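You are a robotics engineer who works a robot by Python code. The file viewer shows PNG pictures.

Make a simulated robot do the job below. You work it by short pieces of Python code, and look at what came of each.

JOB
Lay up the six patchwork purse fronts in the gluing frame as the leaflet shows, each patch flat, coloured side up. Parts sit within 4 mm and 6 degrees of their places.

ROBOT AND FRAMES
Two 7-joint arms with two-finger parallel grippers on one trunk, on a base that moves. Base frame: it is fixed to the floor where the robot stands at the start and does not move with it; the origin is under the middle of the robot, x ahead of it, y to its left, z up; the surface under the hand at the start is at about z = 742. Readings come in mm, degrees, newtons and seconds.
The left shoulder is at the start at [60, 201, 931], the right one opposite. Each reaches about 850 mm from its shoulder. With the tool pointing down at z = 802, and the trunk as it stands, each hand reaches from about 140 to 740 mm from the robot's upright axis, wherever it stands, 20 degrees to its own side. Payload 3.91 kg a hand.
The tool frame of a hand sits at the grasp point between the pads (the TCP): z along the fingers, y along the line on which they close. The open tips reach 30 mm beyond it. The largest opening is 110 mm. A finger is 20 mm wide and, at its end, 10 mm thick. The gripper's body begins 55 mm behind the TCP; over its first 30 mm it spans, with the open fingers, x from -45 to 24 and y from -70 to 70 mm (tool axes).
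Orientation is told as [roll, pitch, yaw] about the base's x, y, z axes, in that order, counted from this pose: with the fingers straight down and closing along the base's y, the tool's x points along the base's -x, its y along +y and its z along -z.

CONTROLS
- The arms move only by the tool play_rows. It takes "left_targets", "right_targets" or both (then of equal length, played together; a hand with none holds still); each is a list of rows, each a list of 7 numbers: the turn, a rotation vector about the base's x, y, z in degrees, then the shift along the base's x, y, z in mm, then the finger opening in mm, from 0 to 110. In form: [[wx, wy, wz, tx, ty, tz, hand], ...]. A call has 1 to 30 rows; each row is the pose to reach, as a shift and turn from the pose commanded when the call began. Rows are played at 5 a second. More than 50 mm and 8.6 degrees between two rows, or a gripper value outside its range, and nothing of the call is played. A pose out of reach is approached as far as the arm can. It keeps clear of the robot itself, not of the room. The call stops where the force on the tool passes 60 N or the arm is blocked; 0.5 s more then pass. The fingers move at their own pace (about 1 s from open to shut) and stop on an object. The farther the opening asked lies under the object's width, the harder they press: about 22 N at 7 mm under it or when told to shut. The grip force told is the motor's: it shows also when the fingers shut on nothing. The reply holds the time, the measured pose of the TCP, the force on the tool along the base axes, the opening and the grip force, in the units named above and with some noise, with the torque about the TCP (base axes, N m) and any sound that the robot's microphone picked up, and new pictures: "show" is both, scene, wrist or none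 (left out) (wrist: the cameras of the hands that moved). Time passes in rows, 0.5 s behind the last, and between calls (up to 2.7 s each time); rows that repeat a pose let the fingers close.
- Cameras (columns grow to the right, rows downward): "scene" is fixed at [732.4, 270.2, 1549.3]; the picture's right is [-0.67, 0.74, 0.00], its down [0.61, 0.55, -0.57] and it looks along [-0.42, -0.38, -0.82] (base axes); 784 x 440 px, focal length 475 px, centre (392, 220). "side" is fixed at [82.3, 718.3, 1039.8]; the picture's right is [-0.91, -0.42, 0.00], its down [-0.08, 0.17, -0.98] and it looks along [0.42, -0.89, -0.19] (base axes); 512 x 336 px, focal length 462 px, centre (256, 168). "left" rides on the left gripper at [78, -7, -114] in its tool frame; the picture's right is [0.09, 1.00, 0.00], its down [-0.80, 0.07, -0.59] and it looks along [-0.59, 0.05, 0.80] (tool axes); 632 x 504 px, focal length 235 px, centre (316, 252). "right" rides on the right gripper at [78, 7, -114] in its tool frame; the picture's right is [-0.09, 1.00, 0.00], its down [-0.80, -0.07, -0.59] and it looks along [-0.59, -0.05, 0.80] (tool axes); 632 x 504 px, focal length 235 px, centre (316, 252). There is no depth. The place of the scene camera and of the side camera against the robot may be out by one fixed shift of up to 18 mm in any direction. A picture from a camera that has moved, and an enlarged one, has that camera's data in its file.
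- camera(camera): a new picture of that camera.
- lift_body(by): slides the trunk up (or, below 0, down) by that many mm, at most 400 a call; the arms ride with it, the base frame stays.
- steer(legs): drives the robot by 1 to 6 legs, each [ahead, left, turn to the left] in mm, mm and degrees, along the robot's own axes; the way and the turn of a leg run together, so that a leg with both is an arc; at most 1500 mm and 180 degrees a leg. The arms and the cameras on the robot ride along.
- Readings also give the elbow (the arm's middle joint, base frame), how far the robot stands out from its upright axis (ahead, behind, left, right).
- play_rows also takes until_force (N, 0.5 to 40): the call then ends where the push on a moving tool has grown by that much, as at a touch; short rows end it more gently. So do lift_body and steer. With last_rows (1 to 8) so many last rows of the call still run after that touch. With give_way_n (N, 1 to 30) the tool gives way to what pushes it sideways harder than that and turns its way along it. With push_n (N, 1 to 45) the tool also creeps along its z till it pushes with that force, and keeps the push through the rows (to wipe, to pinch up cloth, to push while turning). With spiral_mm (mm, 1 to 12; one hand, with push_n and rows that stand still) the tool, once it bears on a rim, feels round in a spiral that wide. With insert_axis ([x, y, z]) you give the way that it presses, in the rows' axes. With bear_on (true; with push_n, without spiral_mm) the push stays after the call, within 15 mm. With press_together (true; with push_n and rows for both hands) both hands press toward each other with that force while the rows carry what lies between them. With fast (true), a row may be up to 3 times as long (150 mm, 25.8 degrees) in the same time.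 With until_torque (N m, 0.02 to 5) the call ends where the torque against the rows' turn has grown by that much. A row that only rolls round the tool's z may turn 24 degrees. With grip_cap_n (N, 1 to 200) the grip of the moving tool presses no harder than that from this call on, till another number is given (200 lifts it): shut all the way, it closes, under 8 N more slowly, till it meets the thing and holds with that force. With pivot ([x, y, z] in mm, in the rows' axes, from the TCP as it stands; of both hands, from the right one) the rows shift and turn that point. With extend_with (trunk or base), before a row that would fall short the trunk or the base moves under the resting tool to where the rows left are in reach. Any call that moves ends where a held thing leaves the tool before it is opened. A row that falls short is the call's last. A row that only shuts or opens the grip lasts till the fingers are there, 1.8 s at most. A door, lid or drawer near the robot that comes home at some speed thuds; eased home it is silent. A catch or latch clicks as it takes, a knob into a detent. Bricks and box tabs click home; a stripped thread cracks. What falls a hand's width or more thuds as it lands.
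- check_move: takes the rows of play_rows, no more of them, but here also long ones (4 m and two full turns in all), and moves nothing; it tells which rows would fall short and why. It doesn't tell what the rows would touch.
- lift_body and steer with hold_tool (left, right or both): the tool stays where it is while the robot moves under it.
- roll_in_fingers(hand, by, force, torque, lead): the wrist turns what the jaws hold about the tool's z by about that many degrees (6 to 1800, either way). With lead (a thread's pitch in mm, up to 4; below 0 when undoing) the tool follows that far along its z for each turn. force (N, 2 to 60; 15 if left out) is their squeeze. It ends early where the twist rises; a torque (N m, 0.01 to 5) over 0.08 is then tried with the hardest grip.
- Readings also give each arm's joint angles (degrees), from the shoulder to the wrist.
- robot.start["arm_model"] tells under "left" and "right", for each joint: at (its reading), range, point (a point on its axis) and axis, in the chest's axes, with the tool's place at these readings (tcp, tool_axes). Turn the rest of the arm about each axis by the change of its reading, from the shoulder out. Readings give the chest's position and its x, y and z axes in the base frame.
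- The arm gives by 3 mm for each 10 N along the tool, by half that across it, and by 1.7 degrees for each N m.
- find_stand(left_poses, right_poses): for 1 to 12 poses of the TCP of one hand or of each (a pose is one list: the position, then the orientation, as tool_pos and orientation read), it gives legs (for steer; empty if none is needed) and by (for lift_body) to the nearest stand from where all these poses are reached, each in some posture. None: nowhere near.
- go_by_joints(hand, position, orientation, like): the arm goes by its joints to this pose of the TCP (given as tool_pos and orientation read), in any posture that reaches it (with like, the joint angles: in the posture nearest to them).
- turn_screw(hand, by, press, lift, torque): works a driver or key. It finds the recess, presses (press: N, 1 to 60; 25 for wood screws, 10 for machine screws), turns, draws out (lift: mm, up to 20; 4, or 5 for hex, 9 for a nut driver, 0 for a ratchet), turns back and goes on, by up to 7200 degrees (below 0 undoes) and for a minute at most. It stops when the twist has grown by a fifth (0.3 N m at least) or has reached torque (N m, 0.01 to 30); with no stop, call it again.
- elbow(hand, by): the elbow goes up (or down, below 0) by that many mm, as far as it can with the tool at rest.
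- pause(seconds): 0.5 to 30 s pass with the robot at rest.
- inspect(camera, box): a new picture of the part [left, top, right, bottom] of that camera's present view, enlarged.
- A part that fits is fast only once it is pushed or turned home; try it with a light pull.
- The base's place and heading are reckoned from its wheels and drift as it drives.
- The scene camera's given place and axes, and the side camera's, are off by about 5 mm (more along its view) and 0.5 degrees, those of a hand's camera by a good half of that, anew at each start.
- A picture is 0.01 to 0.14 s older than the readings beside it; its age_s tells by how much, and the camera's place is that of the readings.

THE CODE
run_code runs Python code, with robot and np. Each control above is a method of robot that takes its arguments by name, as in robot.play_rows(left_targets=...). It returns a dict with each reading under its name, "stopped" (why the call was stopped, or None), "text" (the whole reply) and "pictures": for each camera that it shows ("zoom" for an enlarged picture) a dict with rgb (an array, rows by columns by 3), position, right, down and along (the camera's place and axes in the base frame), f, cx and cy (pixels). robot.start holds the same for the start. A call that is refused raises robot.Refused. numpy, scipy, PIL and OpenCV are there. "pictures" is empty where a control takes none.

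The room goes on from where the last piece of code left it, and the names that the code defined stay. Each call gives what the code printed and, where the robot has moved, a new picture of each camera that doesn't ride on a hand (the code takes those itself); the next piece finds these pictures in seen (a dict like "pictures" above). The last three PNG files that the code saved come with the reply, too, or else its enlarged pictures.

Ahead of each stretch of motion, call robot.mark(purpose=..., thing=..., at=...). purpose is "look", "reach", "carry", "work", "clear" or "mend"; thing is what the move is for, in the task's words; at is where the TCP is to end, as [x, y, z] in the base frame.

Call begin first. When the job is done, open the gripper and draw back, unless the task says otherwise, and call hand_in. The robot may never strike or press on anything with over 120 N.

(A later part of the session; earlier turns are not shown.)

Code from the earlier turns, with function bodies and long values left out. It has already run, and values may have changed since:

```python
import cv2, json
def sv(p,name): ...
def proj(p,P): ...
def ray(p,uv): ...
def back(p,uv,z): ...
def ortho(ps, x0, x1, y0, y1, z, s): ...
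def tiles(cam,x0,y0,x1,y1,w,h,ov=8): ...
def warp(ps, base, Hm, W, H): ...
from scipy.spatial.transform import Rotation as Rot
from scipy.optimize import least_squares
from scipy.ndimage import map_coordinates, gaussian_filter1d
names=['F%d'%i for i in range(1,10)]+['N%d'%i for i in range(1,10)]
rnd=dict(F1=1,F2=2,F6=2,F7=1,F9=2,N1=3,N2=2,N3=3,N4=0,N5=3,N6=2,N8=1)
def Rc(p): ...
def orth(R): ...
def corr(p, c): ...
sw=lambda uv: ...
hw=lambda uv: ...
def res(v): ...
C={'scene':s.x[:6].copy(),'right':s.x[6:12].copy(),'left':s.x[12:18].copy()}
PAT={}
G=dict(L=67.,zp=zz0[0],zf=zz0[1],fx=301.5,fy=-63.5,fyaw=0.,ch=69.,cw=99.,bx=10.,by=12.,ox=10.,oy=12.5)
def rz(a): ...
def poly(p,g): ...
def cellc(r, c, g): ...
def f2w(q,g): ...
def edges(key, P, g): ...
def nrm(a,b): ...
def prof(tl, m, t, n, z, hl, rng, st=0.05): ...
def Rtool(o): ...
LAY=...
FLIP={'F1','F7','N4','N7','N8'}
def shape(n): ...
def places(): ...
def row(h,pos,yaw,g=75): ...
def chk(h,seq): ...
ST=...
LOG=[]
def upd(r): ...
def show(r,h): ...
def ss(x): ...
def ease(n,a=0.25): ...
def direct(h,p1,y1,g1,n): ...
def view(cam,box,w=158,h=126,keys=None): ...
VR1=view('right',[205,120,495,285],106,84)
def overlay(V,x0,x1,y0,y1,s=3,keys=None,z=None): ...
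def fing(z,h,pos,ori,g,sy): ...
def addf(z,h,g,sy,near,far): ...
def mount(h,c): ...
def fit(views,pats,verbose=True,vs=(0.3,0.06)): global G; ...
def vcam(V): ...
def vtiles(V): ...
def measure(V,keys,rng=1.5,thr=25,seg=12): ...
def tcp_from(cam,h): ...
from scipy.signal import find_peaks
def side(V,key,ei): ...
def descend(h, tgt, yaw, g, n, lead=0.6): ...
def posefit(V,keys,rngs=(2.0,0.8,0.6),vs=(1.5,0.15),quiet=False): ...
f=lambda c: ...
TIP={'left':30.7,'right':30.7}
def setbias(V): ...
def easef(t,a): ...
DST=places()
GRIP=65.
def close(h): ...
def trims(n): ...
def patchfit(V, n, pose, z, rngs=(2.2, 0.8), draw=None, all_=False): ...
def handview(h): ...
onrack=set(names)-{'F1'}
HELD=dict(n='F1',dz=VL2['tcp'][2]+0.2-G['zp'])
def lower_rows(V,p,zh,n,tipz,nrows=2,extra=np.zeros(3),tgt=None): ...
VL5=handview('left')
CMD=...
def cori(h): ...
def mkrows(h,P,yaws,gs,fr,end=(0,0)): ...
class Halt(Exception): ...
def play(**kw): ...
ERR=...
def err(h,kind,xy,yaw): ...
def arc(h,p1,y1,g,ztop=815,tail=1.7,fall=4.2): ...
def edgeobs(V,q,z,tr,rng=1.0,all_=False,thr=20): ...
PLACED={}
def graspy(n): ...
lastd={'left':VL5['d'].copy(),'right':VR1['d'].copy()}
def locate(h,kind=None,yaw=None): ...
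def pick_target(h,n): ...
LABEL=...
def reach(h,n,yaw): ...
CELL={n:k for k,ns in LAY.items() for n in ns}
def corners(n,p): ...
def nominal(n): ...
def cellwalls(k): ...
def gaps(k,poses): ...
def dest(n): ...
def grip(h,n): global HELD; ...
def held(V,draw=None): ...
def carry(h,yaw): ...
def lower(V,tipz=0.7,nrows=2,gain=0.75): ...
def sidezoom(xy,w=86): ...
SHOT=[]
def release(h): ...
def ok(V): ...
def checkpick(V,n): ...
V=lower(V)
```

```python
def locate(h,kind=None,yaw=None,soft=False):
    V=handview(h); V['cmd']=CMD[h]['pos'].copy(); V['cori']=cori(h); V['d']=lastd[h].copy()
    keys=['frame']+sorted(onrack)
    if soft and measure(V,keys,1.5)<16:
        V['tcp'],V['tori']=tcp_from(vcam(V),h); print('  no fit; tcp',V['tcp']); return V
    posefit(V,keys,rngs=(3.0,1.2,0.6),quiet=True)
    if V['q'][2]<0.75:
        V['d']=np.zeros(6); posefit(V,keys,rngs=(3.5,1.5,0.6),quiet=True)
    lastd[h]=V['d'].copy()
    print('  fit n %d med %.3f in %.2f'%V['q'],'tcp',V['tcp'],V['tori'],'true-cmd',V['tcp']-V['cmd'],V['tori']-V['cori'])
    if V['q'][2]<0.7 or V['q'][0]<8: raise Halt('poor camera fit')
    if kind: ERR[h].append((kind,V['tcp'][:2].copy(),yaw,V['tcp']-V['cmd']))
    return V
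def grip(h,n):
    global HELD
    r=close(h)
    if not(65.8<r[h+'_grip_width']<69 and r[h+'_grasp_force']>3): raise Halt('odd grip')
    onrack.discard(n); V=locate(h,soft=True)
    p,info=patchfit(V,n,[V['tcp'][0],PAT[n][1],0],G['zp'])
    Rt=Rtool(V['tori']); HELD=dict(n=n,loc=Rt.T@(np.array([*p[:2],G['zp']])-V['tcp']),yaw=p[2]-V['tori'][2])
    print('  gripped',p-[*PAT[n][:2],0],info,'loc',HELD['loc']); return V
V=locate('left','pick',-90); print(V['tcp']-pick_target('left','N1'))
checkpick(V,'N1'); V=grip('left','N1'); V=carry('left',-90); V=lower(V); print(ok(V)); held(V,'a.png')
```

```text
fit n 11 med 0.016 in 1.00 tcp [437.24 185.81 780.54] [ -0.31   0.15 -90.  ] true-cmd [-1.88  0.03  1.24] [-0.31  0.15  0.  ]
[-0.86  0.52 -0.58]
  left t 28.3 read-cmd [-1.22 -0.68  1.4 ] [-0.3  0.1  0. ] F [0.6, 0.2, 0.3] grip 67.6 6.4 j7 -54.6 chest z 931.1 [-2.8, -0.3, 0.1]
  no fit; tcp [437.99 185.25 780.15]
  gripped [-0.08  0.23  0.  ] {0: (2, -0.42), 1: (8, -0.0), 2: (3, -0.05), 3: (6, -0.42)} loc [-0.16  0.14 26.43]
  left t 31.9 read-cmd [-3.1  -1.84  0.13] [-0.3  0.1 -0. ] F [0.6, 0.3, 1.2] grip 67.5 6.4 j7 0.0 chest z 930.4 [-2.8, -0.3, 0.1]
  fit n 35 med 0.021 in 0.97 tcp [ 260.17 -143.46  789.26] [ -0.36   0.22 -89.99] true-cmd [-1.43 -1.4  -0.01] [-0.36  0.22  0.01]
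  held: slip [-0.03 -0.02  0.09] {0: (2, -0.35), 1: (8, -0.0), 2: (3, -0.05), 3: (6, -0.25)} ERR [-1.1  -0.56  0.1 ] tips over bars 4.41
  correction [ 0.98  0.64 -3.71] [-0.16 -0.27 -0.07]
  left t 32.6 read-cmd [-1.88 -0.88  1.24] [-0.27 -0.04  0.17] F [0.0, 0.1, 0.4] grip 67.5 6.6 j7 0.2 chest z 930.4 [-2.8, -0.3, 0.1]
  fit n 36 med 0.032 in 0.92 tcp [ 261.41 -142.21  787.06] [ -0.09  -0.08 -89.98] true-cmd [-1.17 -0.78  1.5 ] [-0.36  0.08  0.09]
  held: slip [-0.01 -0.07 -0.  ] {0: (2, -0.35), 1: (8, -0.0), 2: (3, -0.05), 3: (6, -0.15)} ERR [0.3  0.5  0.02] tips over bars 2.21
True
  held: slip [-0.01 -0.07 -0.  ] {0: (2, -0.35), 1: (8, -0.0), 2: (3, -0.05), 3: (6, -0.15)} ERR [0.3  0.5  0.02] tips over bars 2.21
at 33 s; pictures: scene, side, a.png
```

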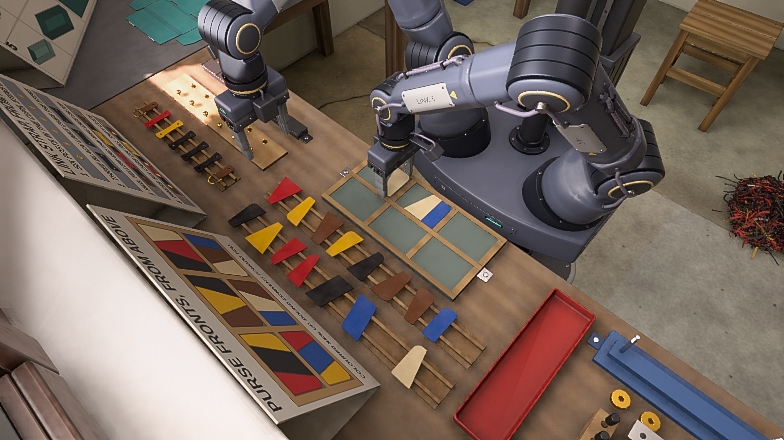

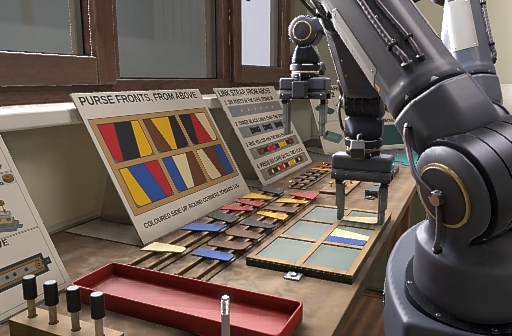

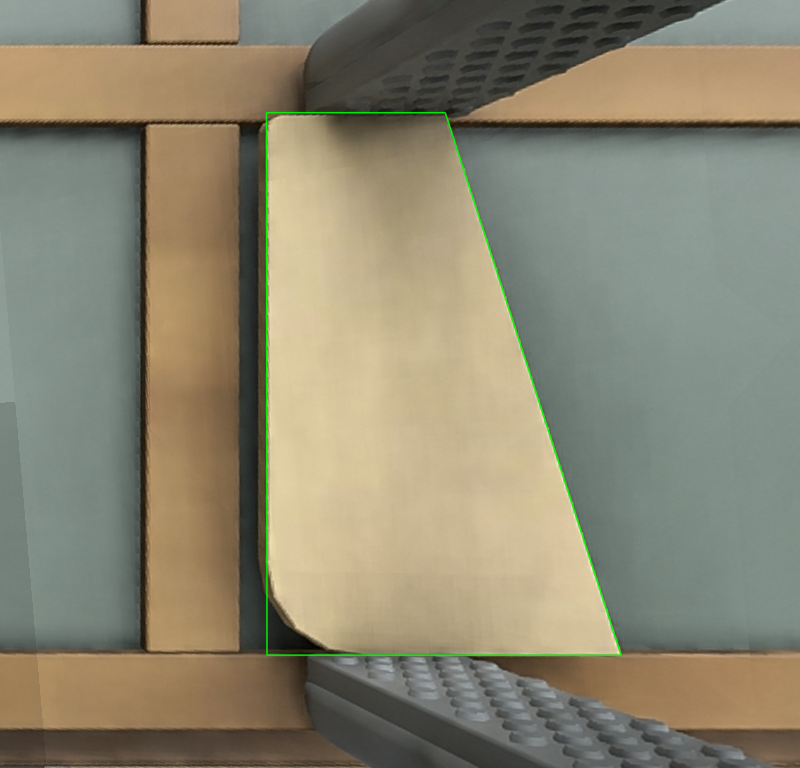

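```python
def arc(h,p1,y1,g,ztop=815,tail=3.0,fall=6.0):
    p0=CMD[h]['pos']; y0=cori(h)[2]; p1=np.array(p1)
    a=0.12 if abs(y1-y0)>120 else 0.35
    nm=max(np.linalg.norm((p1-p0)[:2])/42/(1-a),abs(y1-y0)/8.45/(1-a),5); n=int(np.ceil(nm+1.3+tail))
    i=np.arange(1,n+1); u=easef((i-1.3)/(n-1.3-tail),a)
    zt=max(ztop,p0[2]); zu=p0[2]+(zt-p0[2])*np.sin(np.pi/2*np.clip(i/3.5,0,1))**1.3; w=ss((n-i)/fall)**1.5
    zz=zu*w+p1[2]*(1-w)
    P=[np.array([*(p0[:2]+(p1[:2]-p0[:2])*uu),z_]) for uu,z_ in zip(u,zz)]
    return mkrows(h,P,y0+(y1-y0)*u,[g]*n,u)
def sizefit(V,n,p0,z,gain=0.75):
    p,info=patchfit(V,n,p0,z)
    if 0 in info and 2 in info:
        dz=np.clip((info[0][1]+info[2][1]-0.12)/68*(vcam(V)['position'][2]-z),-1.5,1.5)*gain
        z=z+dz; p,info=patchfit(V,n,p,z)
    return p,info,z
def grip(h,n):
    global HELD
    r=close(h)
    if not(65.8<r[h+'_grip_width']<69 and r[h+'_grasp_force']>3): raise Halt('odd grip')
    onrack.discard(n); V=locate(h,soft=True)
    p,info,z=sizefit(V,n,[V['tcp'][0],PAT[n][1],0],G['zp'],gain=0.4 if 'q' in V else 0.9)
    Rt=Rtool(V['tori']); HELD=dict(n=n,loc=Rt.T@(np.array([*p[:2],z])-V['tcp']),yaw=p[2]-V['tori'][2])
    print('  gripped',p-[*PAT[n][:2],0],info,'dz',round(z-G['zp'],2),'loc',HELD['loc']); return V
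SET={'left':[(-90,np.array([-0.6,-0.8,1.5])),(-90,np.array([-0.7,-0.95,1.2])),(-90,np.array([-1.17,-0.78,1.5]))],'right':[]}
def lower(V,tipz=0.6,gain=0.7):
    h=V['cam']; n=HELD['n']; p,zh,e,slip=held(V)
    if np.abs(slip[:2]).max()>1.2 or abs(slip[2])>1: raise Halt('slip')
    Rt=Rtool(V['tori']); loc=Rt.T@(np.array([*p[:2],zh])-V['tcp'])
    Rn=Rtool([0,0,V['tori'][2]-e[2]])
    rv=Rot.from_matrix(Rn@Rt.T).as_rotvec()*gain; Rn=Rot.from_rotvec(rv).as_matrix()@Rt
    now=V['tcp']-V['cmd']; S=[x for y,x in SET[h] if abs(y-V['tori'][2])<90][-3:]
    drift=(np.mean(S,0)-now)*[0.4,0.4,0.7] if S else np.zeros(3)
    dt=np.array([*(dest(n)-(Rn@loc)[:2]),G['zf']+tipz+TIP[h]])-V['tcp']-drift; rv=np.degrees(rv)
    print('  correction',dt,rv,'drift',drift)
    rows=[[float(x) for x in (*rv,dt[0],dt[1],dt[2]*a,GRIP)] for a in (0.5,0.85,1)]
    play(**{h+'_targets':rows}); V=locate(h); SET[h].append((round(V['tori'][2]),V['tcp']-V['cmd'])); return V
def release(h,pre=None):
    n=HELD['n']; d=dest(n)
    robot.mark(purpose='clear',thing=LABEL[n]+' patch',at=[float(x) for x in ST[h]['pos']])
    rows=[[0,0,0,0,0,0,75]] if pre is None else [[0,0,0,*pre,GRIP],[0,0,0,*pre,75]]
    play(**{h+'_targets':rows}); V=locate(h)
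    p,info=patchfit(V,n,[*d,nominal(n)[2]],G['zf']+0.1,rngs=(1.8,0.8))
    PLACED[n]=p; k=CELL[n]; P={m:PLACED.get(m,nominal(m)) for m in LAY[k]}
    print('  PLACED',n,p-nominal(n),info,'gaps',gaps(k,P).round(1).tolist())
    c=f2w(cellc(*k,G),G); o=ortho(vtiles(V),c[0]-42,c[0]+42,c[1]-58,c[1]+58,G['zf'],4)
    SHOT.append(np.hstack([o,sidezoom(c)])); sv(np.vstack(SHOT[-3:]),'placed.png')
    e=p-[*d,nominal(n)[2]]
    if abs(e[0])>1.0 or abs(e[1])>1.0 or abs(e[2])>1.2: raise Halt('check the patch')
    return V
HELD['loc']=HELD['loc']+[-0.4,0.15,0.75]; held(V)
V=release('left',pre=[0,0,-1.6])
print(robot.check_move(left_targets=arc('left',pick_target('left','N3'),-90,75,812,3.6,6))['text'])
print(np.array(arc('left',pick_target('left','N3'),-90,75,812,3.6,6)))
for pos in ([524,131,782],[438,126,782]): print(robot.find_stand(right_poses=[pos+[0,0,90]])['text'])
```

```text
held: slip [-0.27 -0.24 -0.01] {0: (1, 0.0), 1: (8, 0.0), 2: (3, 0.0), 3: (6, 0.05)} ERR [ 0.18 -0.06  0.01] tips over bars 2.21
  left t 33.4 read-cmd [-1.38 -1.38  1.34] [-0.27  0.06  0.17] F [-0.3, 0.1, 0.4] grip 74.3 0.1 j7 0.2 chest z 930.4 [-2.8, -0.3, 0.1]
  fit n 37 med 0.040 in 0.92 tcp [ 261.54 -142.18  785.23] [ -0.15  -0.06 -90.  ] true-cmd [-1.04 -0.76  1.27] [-0.42  0.11  0.07]
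  PLACED N1 [ 0.28  0.1  -0.05] {0: (2, -0.0), 1: (8, -0.0), 2: (3, -0.0), 3: (6, -0.07)} gaps [[1.0, 1.4, 1.3, 1.0], [1.0, 1.4, 1.4, 1.1]]
every row is in reach
[[  0.     0.    -0.     0.     0.     9.47  75.  ]
 [  0.     0.     0.     1.6    1.96  20.36  75.  ]
 [  0.01   0.01   0.     9.2   11.28  27.13  75.  ]
 [  0.02   0.04   0.01  23.07  28.28  28.04  75.  ]
 [  0.04   0.07   0.02  43.21  52.97  28.04  75.  ]
 [  0.06   0.1    0.03  67.46  82.69  28.04  75.  ]
 [  0.09   0.14   0.04  91.8  112.53  28.04  75.  ]
 [  0.11   0.18   0.05 116.14 142.37  28.04  75.  ]
 [  0.13   0.21   0.06 139.7  171.25  28.04  75.  ]
 [  0.15   0.24   0.07 157.78 193.41  28.04  75.  ]
 [  0.16   0.26   0.07 169.6  207.9   24.68  75.  ]
 [  0.16   0.27   0.07 175.15 214.7   16.85  75.  ]
 [  0.16   0.27   0.07 175.62 215.28   8.08  75.  ]
 [  0.16   0.27   0.07 175.62 215.28   1.24  75.  ]
 [  0.16   0.27   0.07 175.62 215.28  -2.22  75.  ]
 [  0.16   0.27   0.07 175.62 215.28  -2.84  75.  ]]
legs: [[0.0, 150.0, 0.0]]
by: 0.0
legs: [[0.0, 75.0, 0.0]]
by: 0.0
at 33 s; pictures: scene, side, placed.png
```

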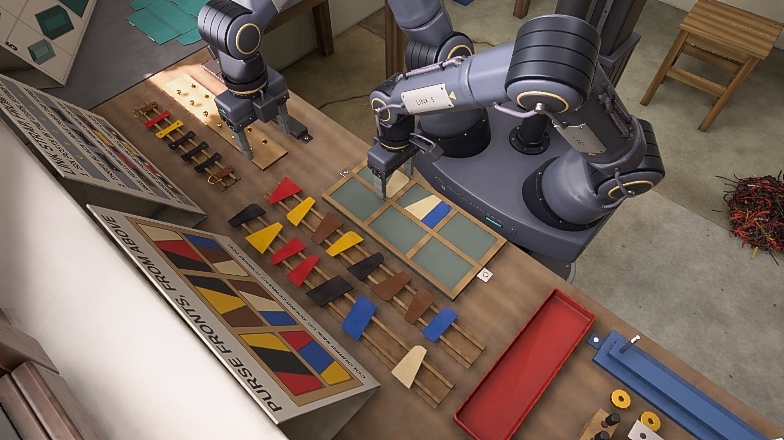

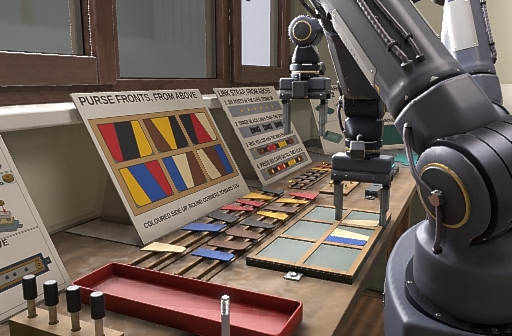

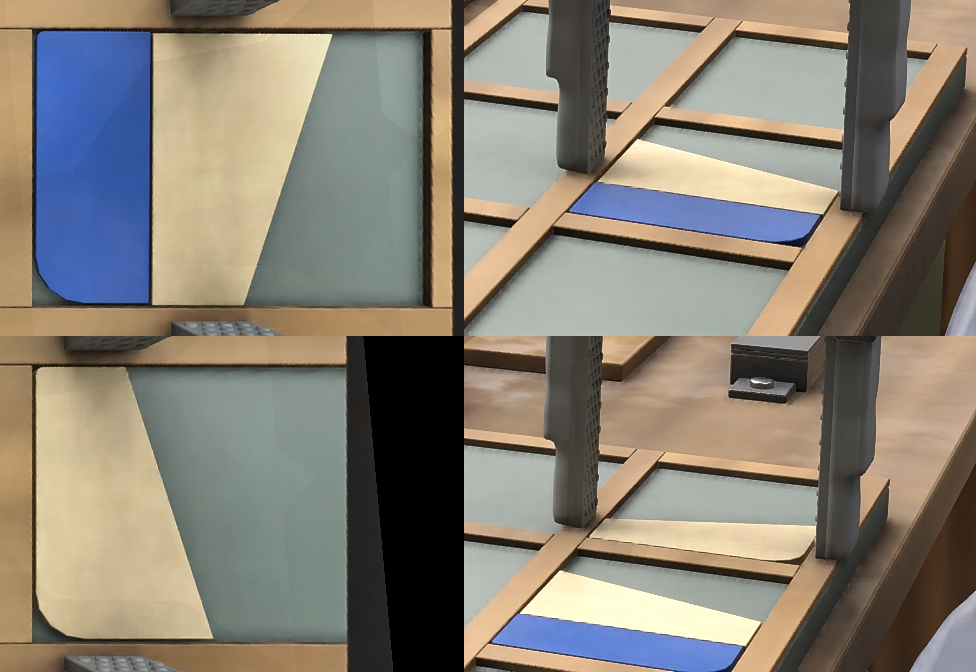

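```python
def reach(h,n,yaw,other=None):
    t=pick_target(h,n); rows=arc(h,t-err(h,'pick',t[:2],yaw),yaw,75,ztop=813,tail=3.6,fall=6)
    c=robot.check_move(**{h+'_targets':rows})['text']
    if 'every row is in reach' not in c: raise Halt(c)
    robot.mark(purpose='reach',thing=LABEL[n]+' patch',at=[float(x) for x in t])
    play(**{h+'_targets':rows}); V=locate(h,'pick',yaw)
    print('  at',n,'off',V['tcp']-t); return V
def finish(h,V):
    p,zh,e,slip=held(V); tz=V['tcp'][2]-TIP[h]-G['zf']
    good=lambda e:abs(e[0])+abs(e[2])*0.25<0.65 and abs(e[1])+abs(e[2])*0.59<0.75
    if not good(e):
        print('  fine correction')
        if np.abs(e).max()>2: raise Halt('large error')
        c=[0,0,float(-e[2]*0.8),float(-e[0]*0.9),float(-e[1]*0.9),float(np.clip(0.6-tz,-1.5,0.6)),GRIP]
        play(**{h+'_targets':[c]}); V=locate(h); p,zh,e,slip=held(V); tz=V['tcp'][2]-TIP[h]-G['zf']
        if not good(e*0.85): raise Halt('still off')
    return release(h,pre=[0,0,float(0.6-tz)] if tz>1.7 else None)
def cycle(h,n,y0,y1):
    print('==',n)
    V=reach(h,n,y0); checkpick(V,n); grip(h,n); V=carry(h,y1); V=lower(V); return finish(h,V)
V=cycle('left','N2',-90,-90)
```

```text
== N2
  left t 37.0 read-cmd [-0.11  0.43  0.63] [-0.1 -0.2  0.1] F [1.3, 0.7, 0.9] grip 74.3 0.0 j7 -45.6 chest z 931.5 [-2.8, -0.3, 0.1]
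  fit n 20 med 0.023 in 0.95 tcp [439.27 126.87 781.31] [ -0.05  -0.16 -89.95] true-cmd [-0.24  0.3   1.63] [-0.05 -0.16  0.05]
  at N2 off [1.18 0.47 0.19]
  left t 37.8 read-cmd [-0.71 -0.27  3.03] [-0.1 -0.2  0.1] F [0.6, 0.5, -0.1] grip 67.5 6.3 j7 -45.6 chest z 931.5 [-2.8, -0.3, 0.1]
  no fit; tcp [437.99 128.06 781.16]
  gripped [-0.24  1.33 -0.06] {0: (2, 0.05), 1: (6, -0.0), 2: (2, 0.05), 3: (7, -0.2)} dz -0.57 loc [-3.55 -0.07 28.02]
  left t 41.8 read-cmd [-0.12 -2.72  1.67] [-0.1 -0.1  0.1] F [0.0, 0.6, -0.9] grip 67.4 6.5 j7 -0.3 chest z 931.0 [-2.8, -0.3, 0.1]
  fit n 38 med 0.023 in 0.92 tcp [ 262.21 -206.98  792.36] [ -0.18  -0.01 -89.99] true-cmd [-0.31 -1.6   1.83] [-0.18 -0.01  0.01]
  held: slip [-0.    0.04 -0.03] {0: (2, 0.03), 1: (6, -0.0), 2: (2, 0.03), 3: (7, -0.2)} ERR [ 0.85 -0.29 -0.21] tips over bars 7.51
  correction [-0.71 -0.01 -6.61] [ 0.01 -0.13  0.14] drift [-0.21  0.3  -0.3 ]
  left t 42.6 read-cmd [-0.11 -0.41  0.88] [-0.23 -0.11 -0.04] F [-0.1, -1.1, 0.0] grip 67.4 7.0 j7 0.8 chest z 930.8 [-2.8, -0.3, 0.1]
  fit n 32 med 0.016 in 1.00 tcp [ 261.2  -206.68  785.99] [ -0.19   0.02 -89.99] true-cmd [-0.6  -1.28  2.07] [-0.32  0.02 -0.13]
  held: slip [0.02 0.03 0.  ] {0: (2, -0.35), 1: (6, -0.0), 2: (2, 0.05), 3: (7, -0.15)} ERR [-0.15  0.02 -0.17] tips over bars 1.14
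  left t 43.2 read-cmd [-0.41 -1.21  1.18] [-0.43 -0.01  0.06] F [0.0, -0.6, -0.1] grip 74.2 0.0 j7 0.8 chest z 930.8 [-2.8, -0.3, 0.1]
  fit n 34 med 0.018 in 0.94 tcp [ 260.69 -205.97  785.32] [ -0.24   0.05 -89.98] true-cmd [-1.12 -0.57  1.4 ] [-0.37  0.04 -0.13]
  PLACED N2 [-0.71  0.43  0.11] {0: (2, -0.03), 1: (6, 0.0), 2: (2, 0.1), 3: (7, 0.05)} gaps [[1.0, 1.4, 0.8, 1.5], [1.0, 1.4, 1.1, 1.5]]
at 43 s; pictures: scene, side, placed.png
```

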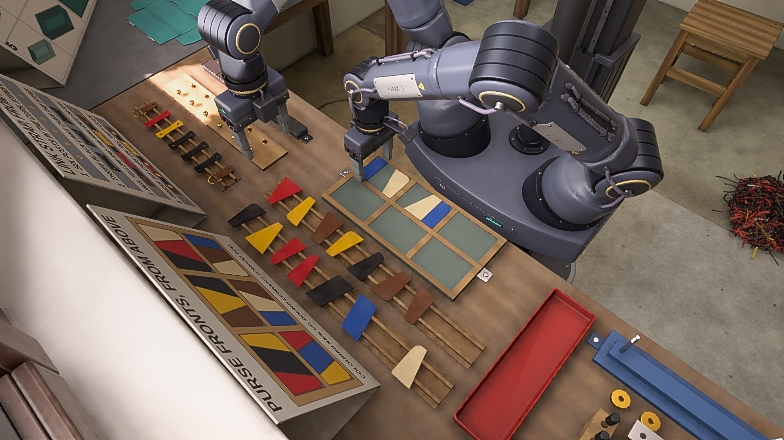

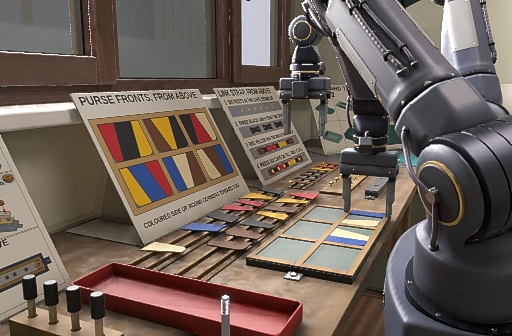

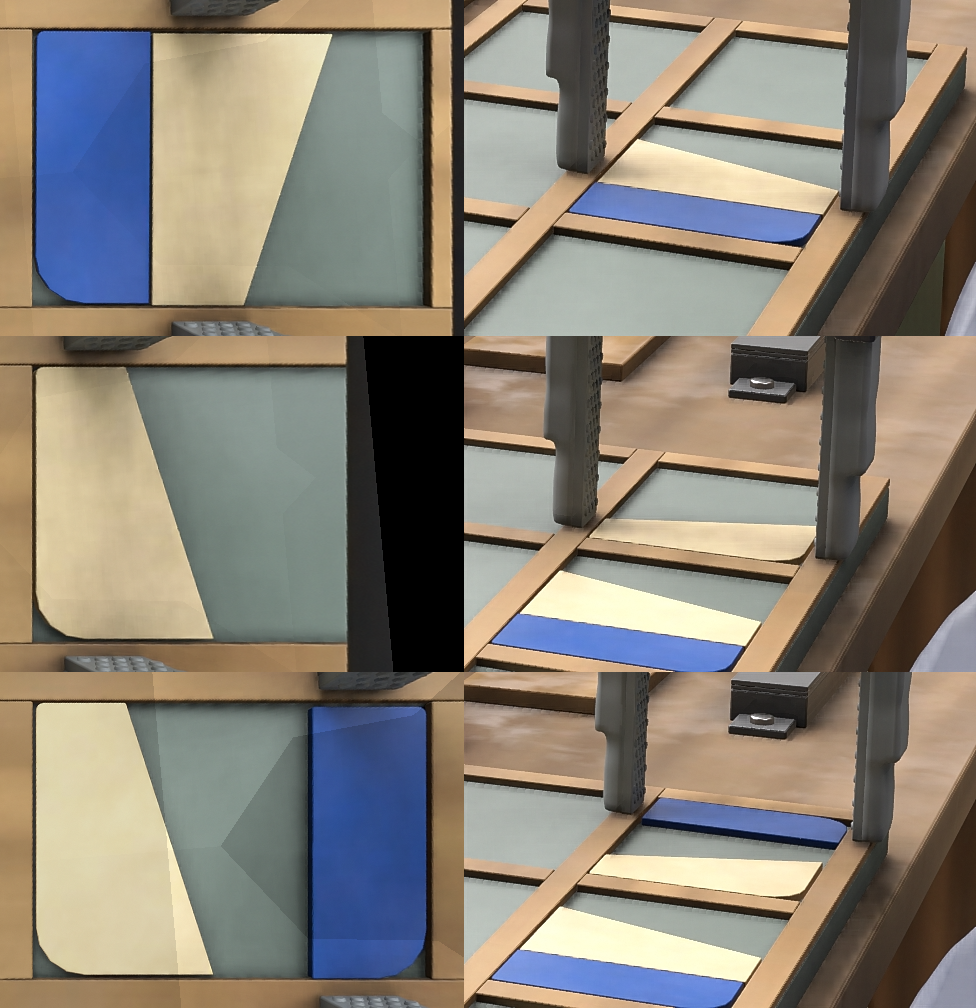

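```python
sv(cv2.resize(sidezoom(PLACED['N2'][:2],60),None,fx=2,fy=2,interpolation=cv2.INTER_CUBIC),'a.png')
print(sizefit(V,'N2',PLACED['N2'],G['zf']+0.1,gain=1))
z=robot.inspect(camera='left',box=[245,175,385,270])['pictures']['zoom']; sv(cv2.resize(z['rgb'],None,fx=1.8,fy=1.8,interpolation=cv2.INTER_CUBIC),'b.png')
for l in LOG[-7:]: print(l['time_s'],l['left_tool_pos'],l['left_joint angles'],l['chest position'],l['chest axes'][2],l['right_tool_pos'])
```

```text
(array([ 260.52, -209.74,    0.17]), {0: (2, -0.03), 1: (6, -0.0), 2: (2, -0.1), 3: (7, 0.05)}, np.float64(753.5452524248872))
32.6 [260.7, -142.3, 786.8] [-41.8, 52.3, 23.9, 104.0, -37.6, 51.6, 0.2] [0.5, -1.8, 930.4] [0.0016, -0.0011, 1.0] [436.8, -304.0, 930.6]
33.4 [261.2, -142.8, 785.3] [-41.8, 52.6, 23.7, 104.0, -37.7, 51.4, 0.2] [0.5, -1.8, 930.4] [0.0016, -0.0011, 1.0] [436.8, -304.0, 930.6]
37.0 [439.4, 127.0, 780.3] [1.1, 37.1, 18.7, 106.7, -40.6, 51.0, -45.6] [2.7, -1.0, 931.5] [0.0019, -0.0003, 1.0] [435.3, -301.8, 929.6]
37.8 [438.8, 126.3, 782.7] [1.1, 37.0, 18.7, 106.8, -40.5, 51.0, -45.6] [2.7, -1.0, 931.5] [0.0018, -0.0003, 1.0] [435.3, -301.9, 929.6]
41.8 [262.4, -208.1, 792.2] [-47.1, 59.7, 24.4, 90.4, -35.8, 57.7, -0.3] [1.1, -1.5, 931.0] [0.0016, -0.0013, 1.0] [434.1, -302.4, 930.6]
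42.6 [261.7, -205.8, 784.8] [-46.5, 60.5, 25.1, 90.8, -37.1, 57.2, 0.8] [1.2, -1.5, 930.8] [0.0016, -0.0014, 1.0] [434.1, -302.5, 930.6]
43.2 [261.4, -206.6, 785.1] [-46.5, 60.5, 25.1, 90.9, -37.1, 57.1, 0.8] [1.2, -1.4, 930.8] [0.0016, -0.0013, 1.0] [434.1, -302.4, 930.6]
at 43 s; pictures: a.png, b.png
```

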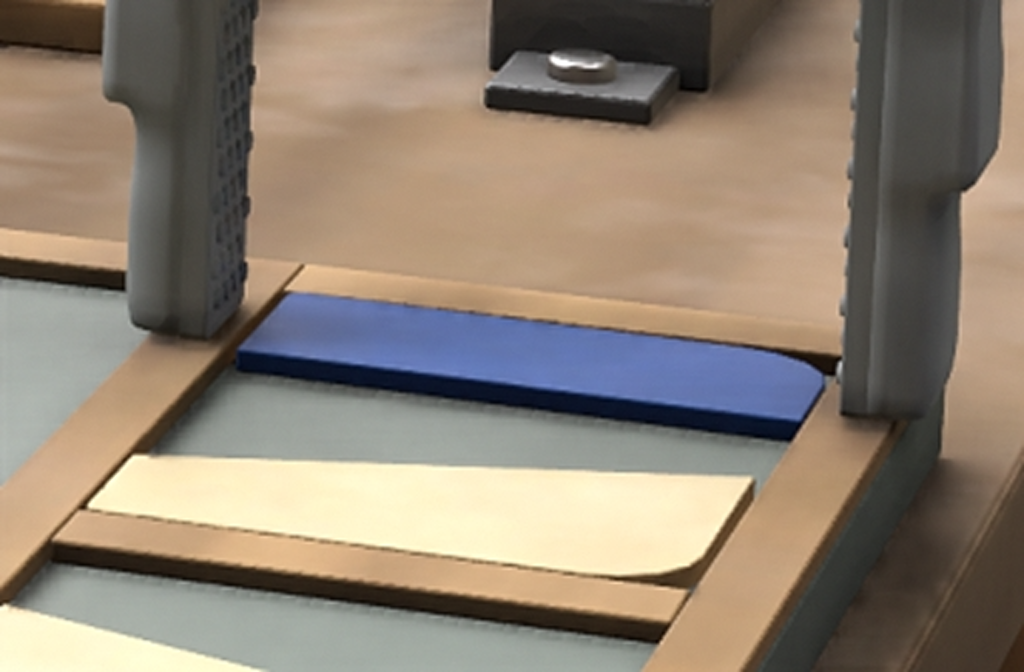

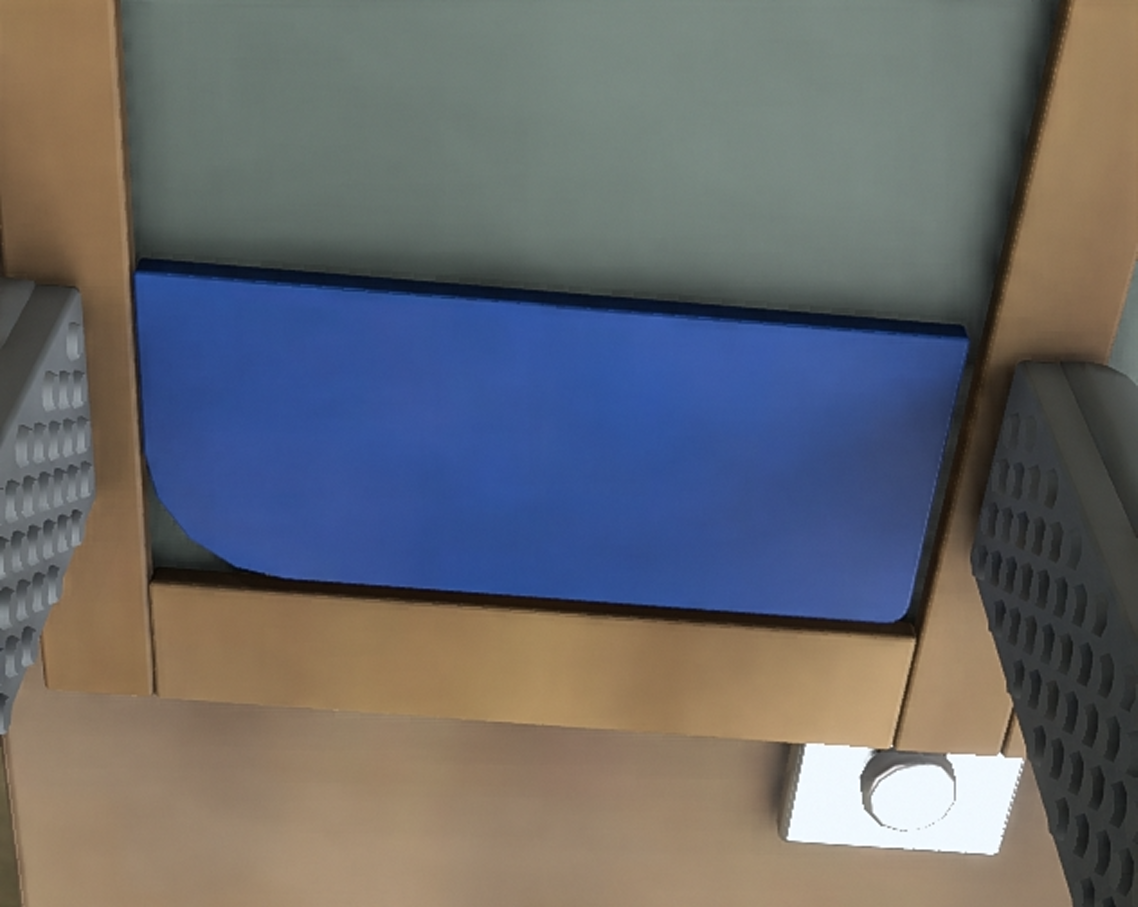

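```python
SET={'left':[(np.array([261.,-57]),-90,np.array([-0.6,-0.86,1.2])),(np.array([261.,-142]),-90,np.array([-1.04,-0.76,1.27])),(np.array([261.,-206]),-90,np.array([-1.12,-0.57,1.4])),(np.array([261.,-30]),-90,np.array([-0.4,-0.8,1.5]))],'right':[]}
OERR={'left':[(-90,np.array([-0.4,0.07,-0.07]))],'right':[]}
def serr(h,xy,yaw):
    E=SET[h]; w=np.array([1/(np.sum((e[0]-xy)**2)+60**2+(120**2 if abs(e[1]-yaw)>90 else 0))**1.5 for e in E])
    return (w[:,None]*np.array([e[2] for e in E])).sum(0)/w.sum()
def oerr(h,yaw):
    E=[e for y,e in OERR[h] if abs(y-yaw)<90][-3:]
    return np.mean(E,0) if E else np.zeros(3)
def settle(h):
    r=upd(robot.pause(seconds=0.5)); print('  settled: read-cmd',ST[h]['pos']-CMD[h]['pos'],'F',r[h+'_contact_force'])
def arc(h,p1,y1,g,ztop=815,tail=3.0,fall=6.0,end=(0,0)):
    p0=CMD[h]['pos']; y0=cori(h)[2]; p1=np.array(p1)
    a=0.12 if abs(y1-y0)>120 else 0.35
    nm=max(np.linalg.norm((p1-p0)[:2])/42/(1-a),abs(y1-y0)/8.45/(1-a),5); n=int(np.ceil(nm+1.3+tail))
    i=np.arange(1,n+1); u=easef((i-1.3)/(n-1.3-tail),a)
    zt=max(ztop,p0[2]); zu=p0[2]+(zt-p0[2])*np.sin(np.pi/2*np.clip(i/3.5,0,1))**1.3; w=ss((n-i)/fall)**1.5
    zz=zu*w+p1[2]*(1-w)
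    P=[np.array([*(p0[:2]+(p1[:2]-p0[:2])*uu),z_]) for uu,z_ in zip(u,zz)]
    return mkrows(h,P,y0+(y1-y0)*u,[g]*n,u,end)
def carry(h,yaw,tipz=1.3):
    n=HELD['n']; d=dest(n); oe=oerr(h,yaw)
    dy=(nominal(n)[2]-(yaw+HELD['yaw'])+180)%360-180
    if abs(dy)>3: raise Halt('wrong turn %.1f'%dy)
    t=np.array([*(d-(Rtool([0,0,yaw+dy])@HELD['loc'])[:2]),G['zf']+TIP[h]+tipz])
    rows=arc(h,t-serr(h,t[:2],yaw),yaw+dy-oe[2],GRIP,tail=3.4,end=-oe[:2])
    c=robot.check_move(**{h+'_targets':rows})['text']
    if 'every row is in reach' not in c: raise Halt(c)
    robot.mark(purpose='carry',thing=LABEL[n]+' patch',at=[float(x) for x in t])
    r=play(**{h+'_targets':rows})
    if not(65.8<r[h+'_grip_width']<69): raise Halt('lost')
    settle(h); V=locate(h)
    SET[h].append((V['tcp'][:2].copy(),yaw,V['tcp']-V['cmd'])); OERR[h].append((yaw,V['tori']-V['cori'])); return V
def finish(h,V):
    good=lambda e:abs(e[0])+abs(e[2])*0.25<0.55 and abs(e[1])+abs(e[2])*0.59<0.6
    for it in range(3):
        p,zh,e,slip=held(V); tz=V['tcp'][2]-TIP[h]-G['zf']
        if np.abs(slip[:2]).max()>1.2 or abs(slip[2])>1: raise Halt('slip')
        if good(e*(1 if it==0 else 0.85)) and tz<2.3: return release(h)
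        if it==2 or np.abs(e).max()>3: raise Halt('still off')
        print('  fine correction')
        play(**{h+'_targets':[[0,0,float(-e[2]*0.9),float(-e[0]),float(-e[1]),float(np.clip(0.8-tz,-6,0.8)),GRIP]]}); settle(h); V=locate(h)
def cycle(h,n,y0,y1,tipz=1.3):
    print('==',n)
    V=reach(h,n,y0); checkpick(V,n); grip(h,n); V=carry(h,y1,tipz); return finish(h,V)
V=cycle('left','N3',-90,-90)
```

```text
== N3
  left t 47.1 read-cmd [-1.54 -1.23  1.39] [-0.3 -0.1  0.2] F [0.2, 0.6, 1.2] grip 74.2 0.0 j7 -37.8 chest z 930.3 [-2.8, -0.3, 0.1]
  fit n 18 med 0.016 in 0.89 tcp [437.76  72.93 781.2 ] [ -0.35   0.04 -90.  ] true-cmd [-0.98 -0.89  1.7 ] [-0.35  0.04 -0.  ]
  at N3 off [-0.44 -0.92  0.08]
  left t 47.9 read-cmd [-2.04 -1.23  1.49] [-0.3  0.   0.2] F [0.4, -0.5, -0.8] grip 67.6 6.9 j7 -37.8 chest z 930.3 [-2.8, -0.3, 0.1]
  no fit; tcp [437.23  72.9  781.24]
  gripped [-1.35 -0.34 -0.07] {0: (1, 0.05), 1: (6, 0.0), 2: (3, 0.05), 3: (6, -0.18)} dz -0.13 loc [ 0.58 -0.18 27.66]
  left t 50.1 read-cmd [-0.91 -0.89  1.2 ] [-0.1  -0.23 -0.03] F [0.3, 0.1, -0.4] grip 67.5 6.5 j7 -15.6 chest z 930.3 [-2.8, -0.3, 0.1]
  settled: read-cmd [-0.91 -0.89  1.4 ] F [0.7, 0.2, -0.2]
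  fit n 45 med 0.022 in 0.91 tcp [341.51 -30.09 785.82] [  0.19  -0.16 -89.97] true-cmd [-0.39 -0.88  1.02] [-0.21 -0.09 -0.1 ]
  held: slip [ 0.18 -0.01 -0.18] {0: (1, 0.05), 1: (8, 0.0), 2: (3, 0.05), 3: (6, -0.15)} ERR [ 0.48 -0.16 -0.21] tips over bars 0.97
  left t 51.4 read-cmd [0.09 0.61 2.1 ] [-0.1  -0.23  0.07] F [-0.7, 0.5, 1.0] grip 74.6 0.0 j7 -15.7 chest z 930.3 [-2.8, -0.3, 0.1]
  fit n 43 med 0.027 in 0.93 tcp [341.69 -29.91 786.33] [  0.14  -0.13 -89.96] true-cmd [-0.22 -0.7   1.52] [-0.26 -0.06 -0.09]
  PLACED N3 [0.84 0.17 0.55] {0: (2, 0.22), 1: (8, -0.0), 2: (3, 0.05), 3: (6, -0.15)} gaps [[0.6, 1.6, 1.4, 1.1], [1.2, 0.8, 1.4, 1.1]]
at 51 s; pictures: scene, side, placed.png
```

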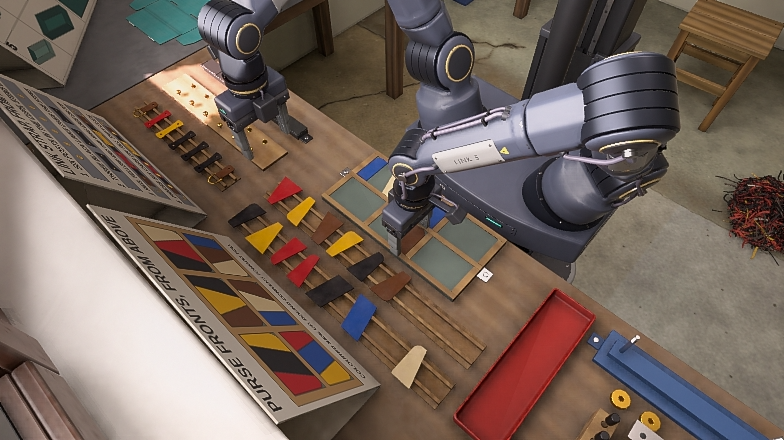

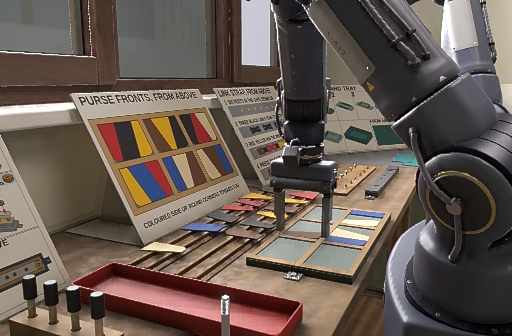

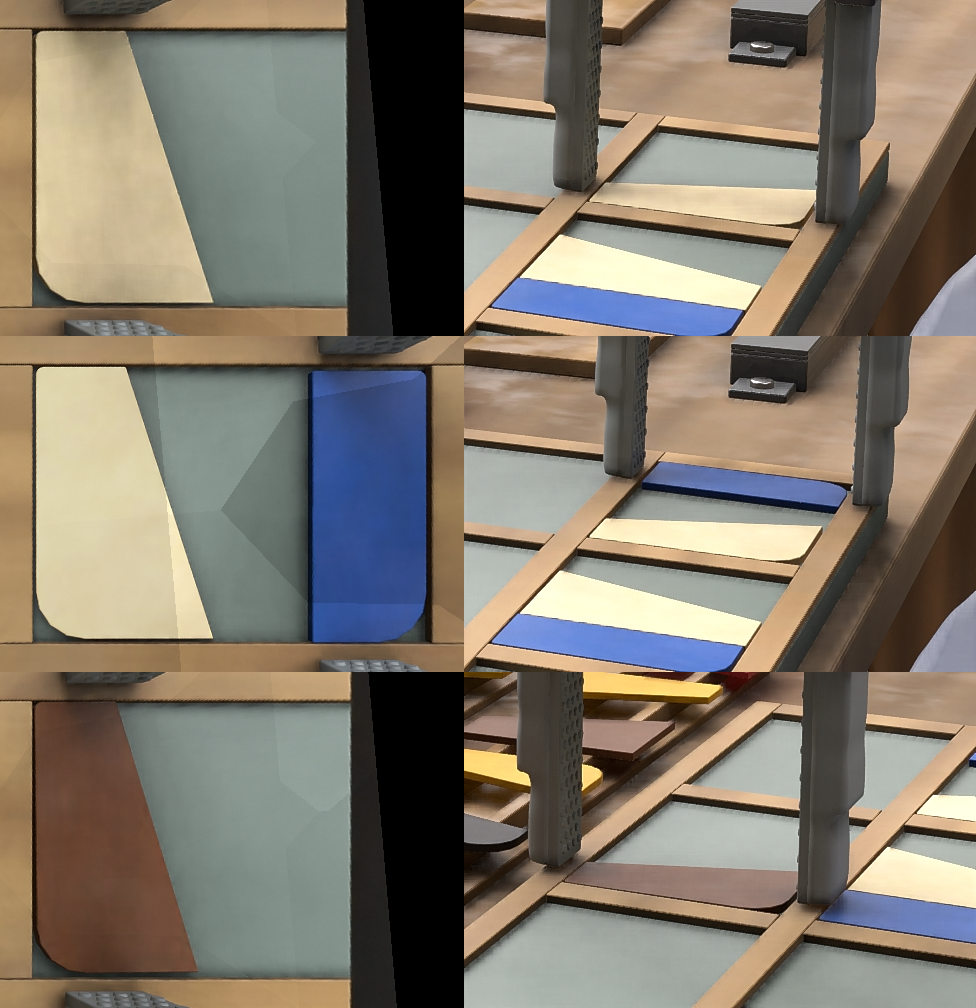

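```python
sv(cv2.resize(sidezoom(PLACED['N3'][:2],60),None,fx=2,fy=2,interpolation=cv2.INTER_CUBIC),'a.png')
print(sizefit(V,'N3',PLACED['N3'],G['zf']+0.1,gain=1))
z=robot.inspect(camera='left',box=[245,175,385,270])['pictures']['zoom']; sv(cv2.resize(z['rgb'],None,fx=1.8,fy=1.8,interpolation=cv2.INTER_CUBIC),'b.png')
```

```text
(array([342.03, -29.13,   0.53]), {0: (2, 0.1), 1: (8, 0.0), 2: (3, 0.05), 3: (6, -0.25)}, np.float64(753.9240465089832))
at 51 s; pictures: a.png, b.png
```

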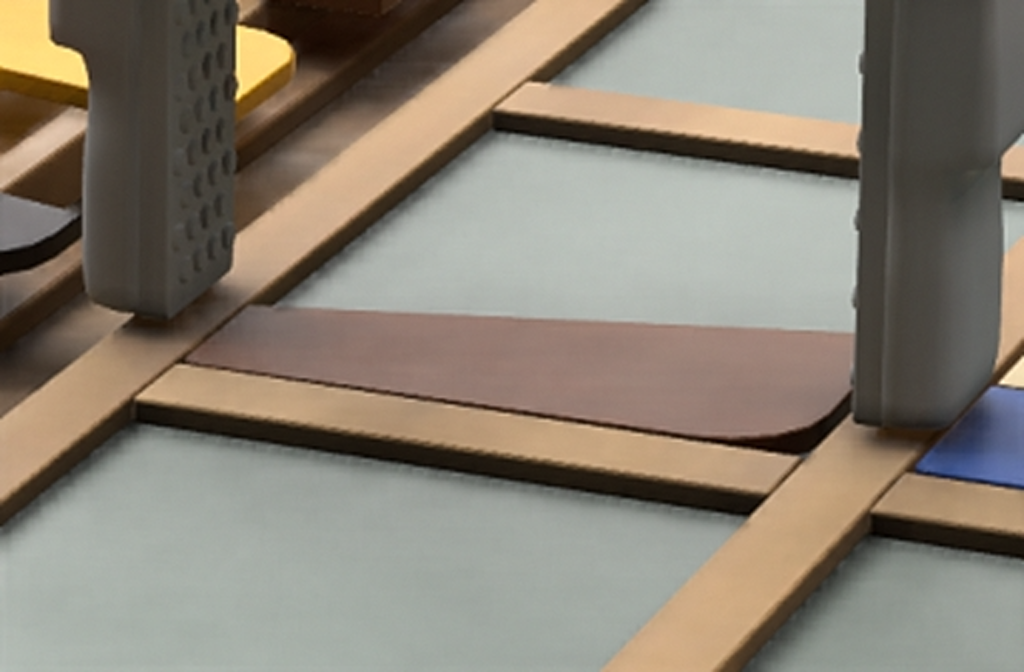

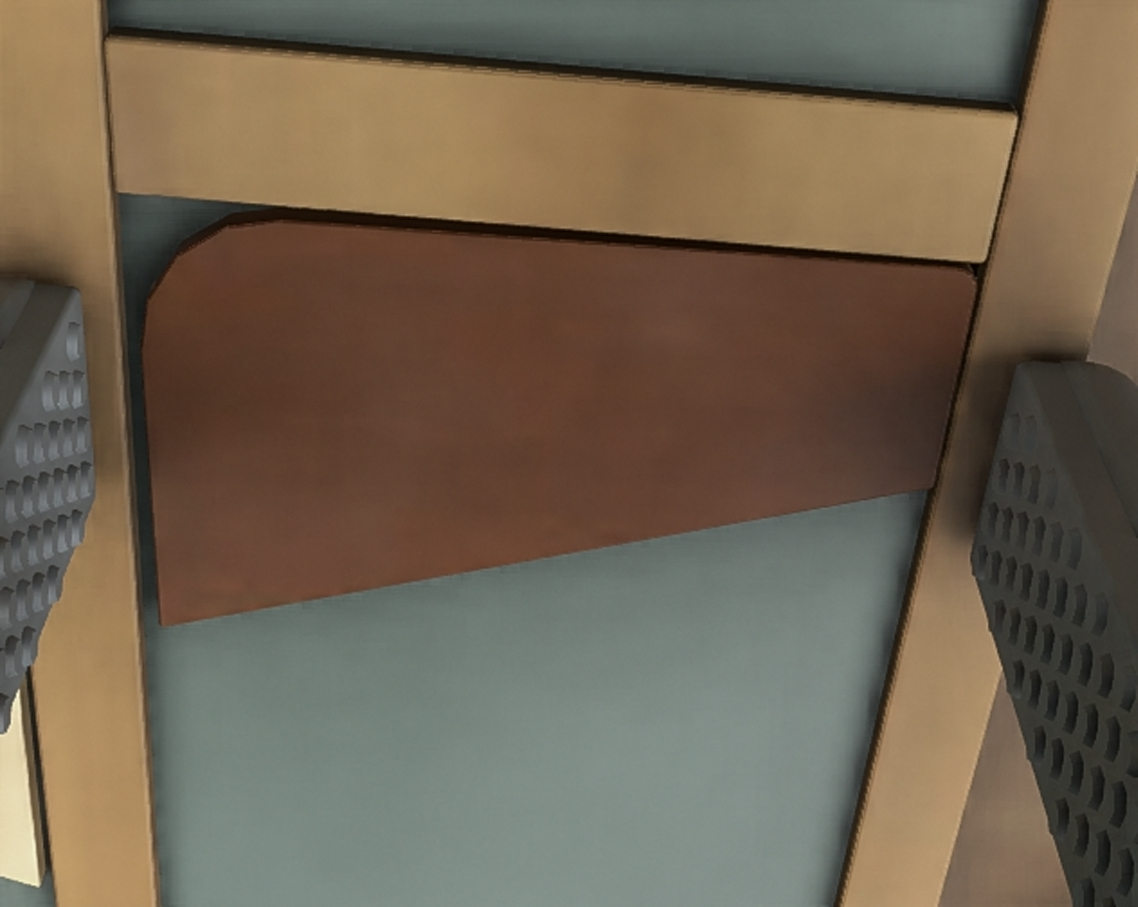

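```python
LASTCAM={}
def locate(h,kind=None,yaw=None,soft=False):
    V=handview(h); V['cmd']=CMD[h]['pos'].copy(); V['cori']=cori(h); V['d']=lastd[h].copy()
    keys=['frame']+sorted(onrack)
    if h in LASTCAM and np.linalg.norm(LASTCAM[h][0]-V['cmd'])<4:
        # start from where the camera last truly stood
        c=LASTCAM[h][1]; R=orth(Rc(V['ref']))
        V['d']=np.concatenate([R.T@(c['position']+V['cmd']-LASTCAM[h][0]-V['ref']['position']),np.degrees(Rot.from_matrix(R.T@Rc(c)).as_rotvec())])-C[h]
    if soft and measure(V,keys,1.5)<16:
        V['tcp'],V['tori']=tcp_from(vcam(V),h); print('  no fit; tcp',V['tcp']); return V
    posefit(V,keys,rngs=(3.0,1.2,0.6),quiet=True)
    if V['q'][2]<0.75:
        V['d']=np.zeros(6); posefit(V,keys,rngs=(3.5,1.5,0.6),quiet=True)
    lastd[h]=V['d']*0.3; LASTCAM[h]=(V['cmd'].copy(),vcam(V))
    print('  fit n %d med %.3f in %.2f'%V['q'],'tcp',V['tcp'],V['tori'],'true-cmd',V['tcp']-V['cmd'],V['tori']-V['cori'])
    if V['q'][2]<0.7 or V['q'][0]<8: raise Halt('poor camera fit')
    if kind: ERR[h].append((kind,V['tcp'][:2].copy(),yaw,V['tcp']-V['cmd']))
    return V
def finish(h,V):
    good=lambda e:abs(e[0])+abs(e[2])*0.25<0.45 and abs(e[1])+abs(e[2])*0.59<0.6
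    for it in range(3):
        p,zh,e,slip=held(V); tz=V['tcp'][2]-TIP[h]-G['zf']
        if np.abs(slip[:2]).max()>1.2 or abs(slip[2])>1: raise Halt('slip')
        if good(e*(1 if it==0 else 0.85)) and tz<2.0: return release(h)
        if it==2 or np.abs(e).max()>3: raise Halt('still off')
        print('  fine correction')
        play(**{h+'_targets':[[0,0,float(-e[2]*0.9),float(-e[0]),float(-e[1]),float(np.clip(0.7-tz,-6,0.8)),GRIP]]}); settle(h); V=locate(h)
lastd['left']=np.zeros(6)
V=cycle('left','F4',-90,-90,tipz=1.0)
```

```text
== F4
  left t 53.9 read-cmd [-1.64  0.46  2.57] [-0.3 -0.2  0.1] F [0.1, -0.9, -1.2] grip 74.6 0.0 j7 -42.1 chest z 932.6 [-2.8, -0.3, 0.1]
  fit n 14 med 0.031 in 0.86 tcp [523.78  10.28 781.31] [ -0.36  -0.13 -90.01] true-cmd [-0.86  0.13  1.88] [-0.36 -0.13 -0.01]
  at F4 off [-0.26  0.6   0.19]
  left t 54.7 read-cmd [0.16 0.66 0.77] [-0.3 -0.2  0.1] F [0.2, -0.4, -1.2] grip 67.5 6.3 j7 -42.1 chest z 932.6 [-2.8, -0.3, 0.1]
  no fit; tcp [523.78  10.28 781.31]
  gripped [-0.57 -0.72  0.08] {0: (4, 0.05), 1: (8, 0.0), 2: (4, 0.07), 3: (8, 0.17)} dz 0.6 loc [-1.27 -0.15 26.99]
  left t 57.9 read-cmd [-0.96 -0.47  1.36] [-0.4  -0.11 -0.  ] F [-0.4, -0.5, -0.1] grip 67.4 6.2 j7 -11.9 chest z 930.7 [-2.8, -0.3, 0.1]
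  settled: read-cmd [-0.96 -0.47  1.26] F [0.5, 0.1, -0.8]
  fit n 34 med 0.031 in 0.88 tcp [262.15  50.29 786.57] [ -0.22  -0.29 -90.05] true-cmd [ 0.3  -0.37  2.02] [-0.52 -0.3  -0.05]
  held: slip [ 0.12  0.02 -0.02] {0: (3, 0.1), 1: (8, -0.0), 2: (4, 0.05), 3: (8, -0.05)} ERR [0.82 0.33 0.02] tips over bars 1.72
  fine correction
  left t 58.9 read-cmd [-0.94  0.26  2.17] [-0.2   0.19  0.01] F [0.0, -0.1, 0.4] grip 67.4 6.4 j7 -10.9 chest z 930.7 [-2.8, -0.3, 0.1]
  settled: read-cmd [-0.84 -0.04  1.97] F [-0.5, 0.3, -0.2]
  fit n 28 med 0.031 in 0.82 tcp [260.56  50.46 787.18] [ -0.53  -0.02 -90.15] true-cmd [-0.48  0.12  3.65] [-0.84 -0.03 -0.14]
  held: slip [0.06 0.08 0.15] {0: (4, 0.07), 1: (8, 0.0), 2: (4, 0.03), 3: (8, -0.18)} ERR [-0.99  0.69  0.08] tips over bars 2.33
  fine correction
  left t 60.1 read-cmd [-1.43  0.45  3.4 ] [-0.3  -0.01 -0.02] F [-0.5, 0.8, 5.2] grip 67.5 6.6 j7 -11.4 chest z 930.8 [-2.8, -0.3, 0.1]
  settled: read-cmd [-0.93 -0.15  2.9 ] F [-0.3, 1.5, 5.5]
  fit n 27 med 0.010 in 1.00 tcp [261.14  49.64 785.04] [ -0.04   0.08 -90.14] true-cmd [-0.89 -0.01  3.15] [-0.35  0.07 -0.06]
  held: slip [ 0.17  0.1  -0.14] {0: (3, 0.05), 1: (8, 0.0), 2: (4, 0.02), 3: (8, -0.18)} ERR [-0.07 -0.07 -0.2 ] tips over bars 0.19
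  left t 61.7 read-cmd [-0.43  0.15  2.9 ] [-0.3   0.09 -0.02] F [-0.6, 0.6, 1.6] grip 74.4 0.0 j7 -11.5 chest z 930.7 [-2.8, -0.3, 0.1]
  fit n 28 med 0.011 in 0.96 tcp [261.64  49.89 785.05] [ -0.12   0.12 -90.17] true-cmd [-0.4   0.24  3.15] [-0.42  0.11 -0.09]
  PLACED F4 [-0.76  0.21  0.06] {0: (4, 0.05), 1: (8, 0.0), 2: (4, 0.37), 3: (8, -0.17)} gaps [[1.1, 1.0, 1.8, 1.1], [1.2, 1.0, 1.8, 1.2]]
at 62 s; pictures: scene, side, placed.png
```

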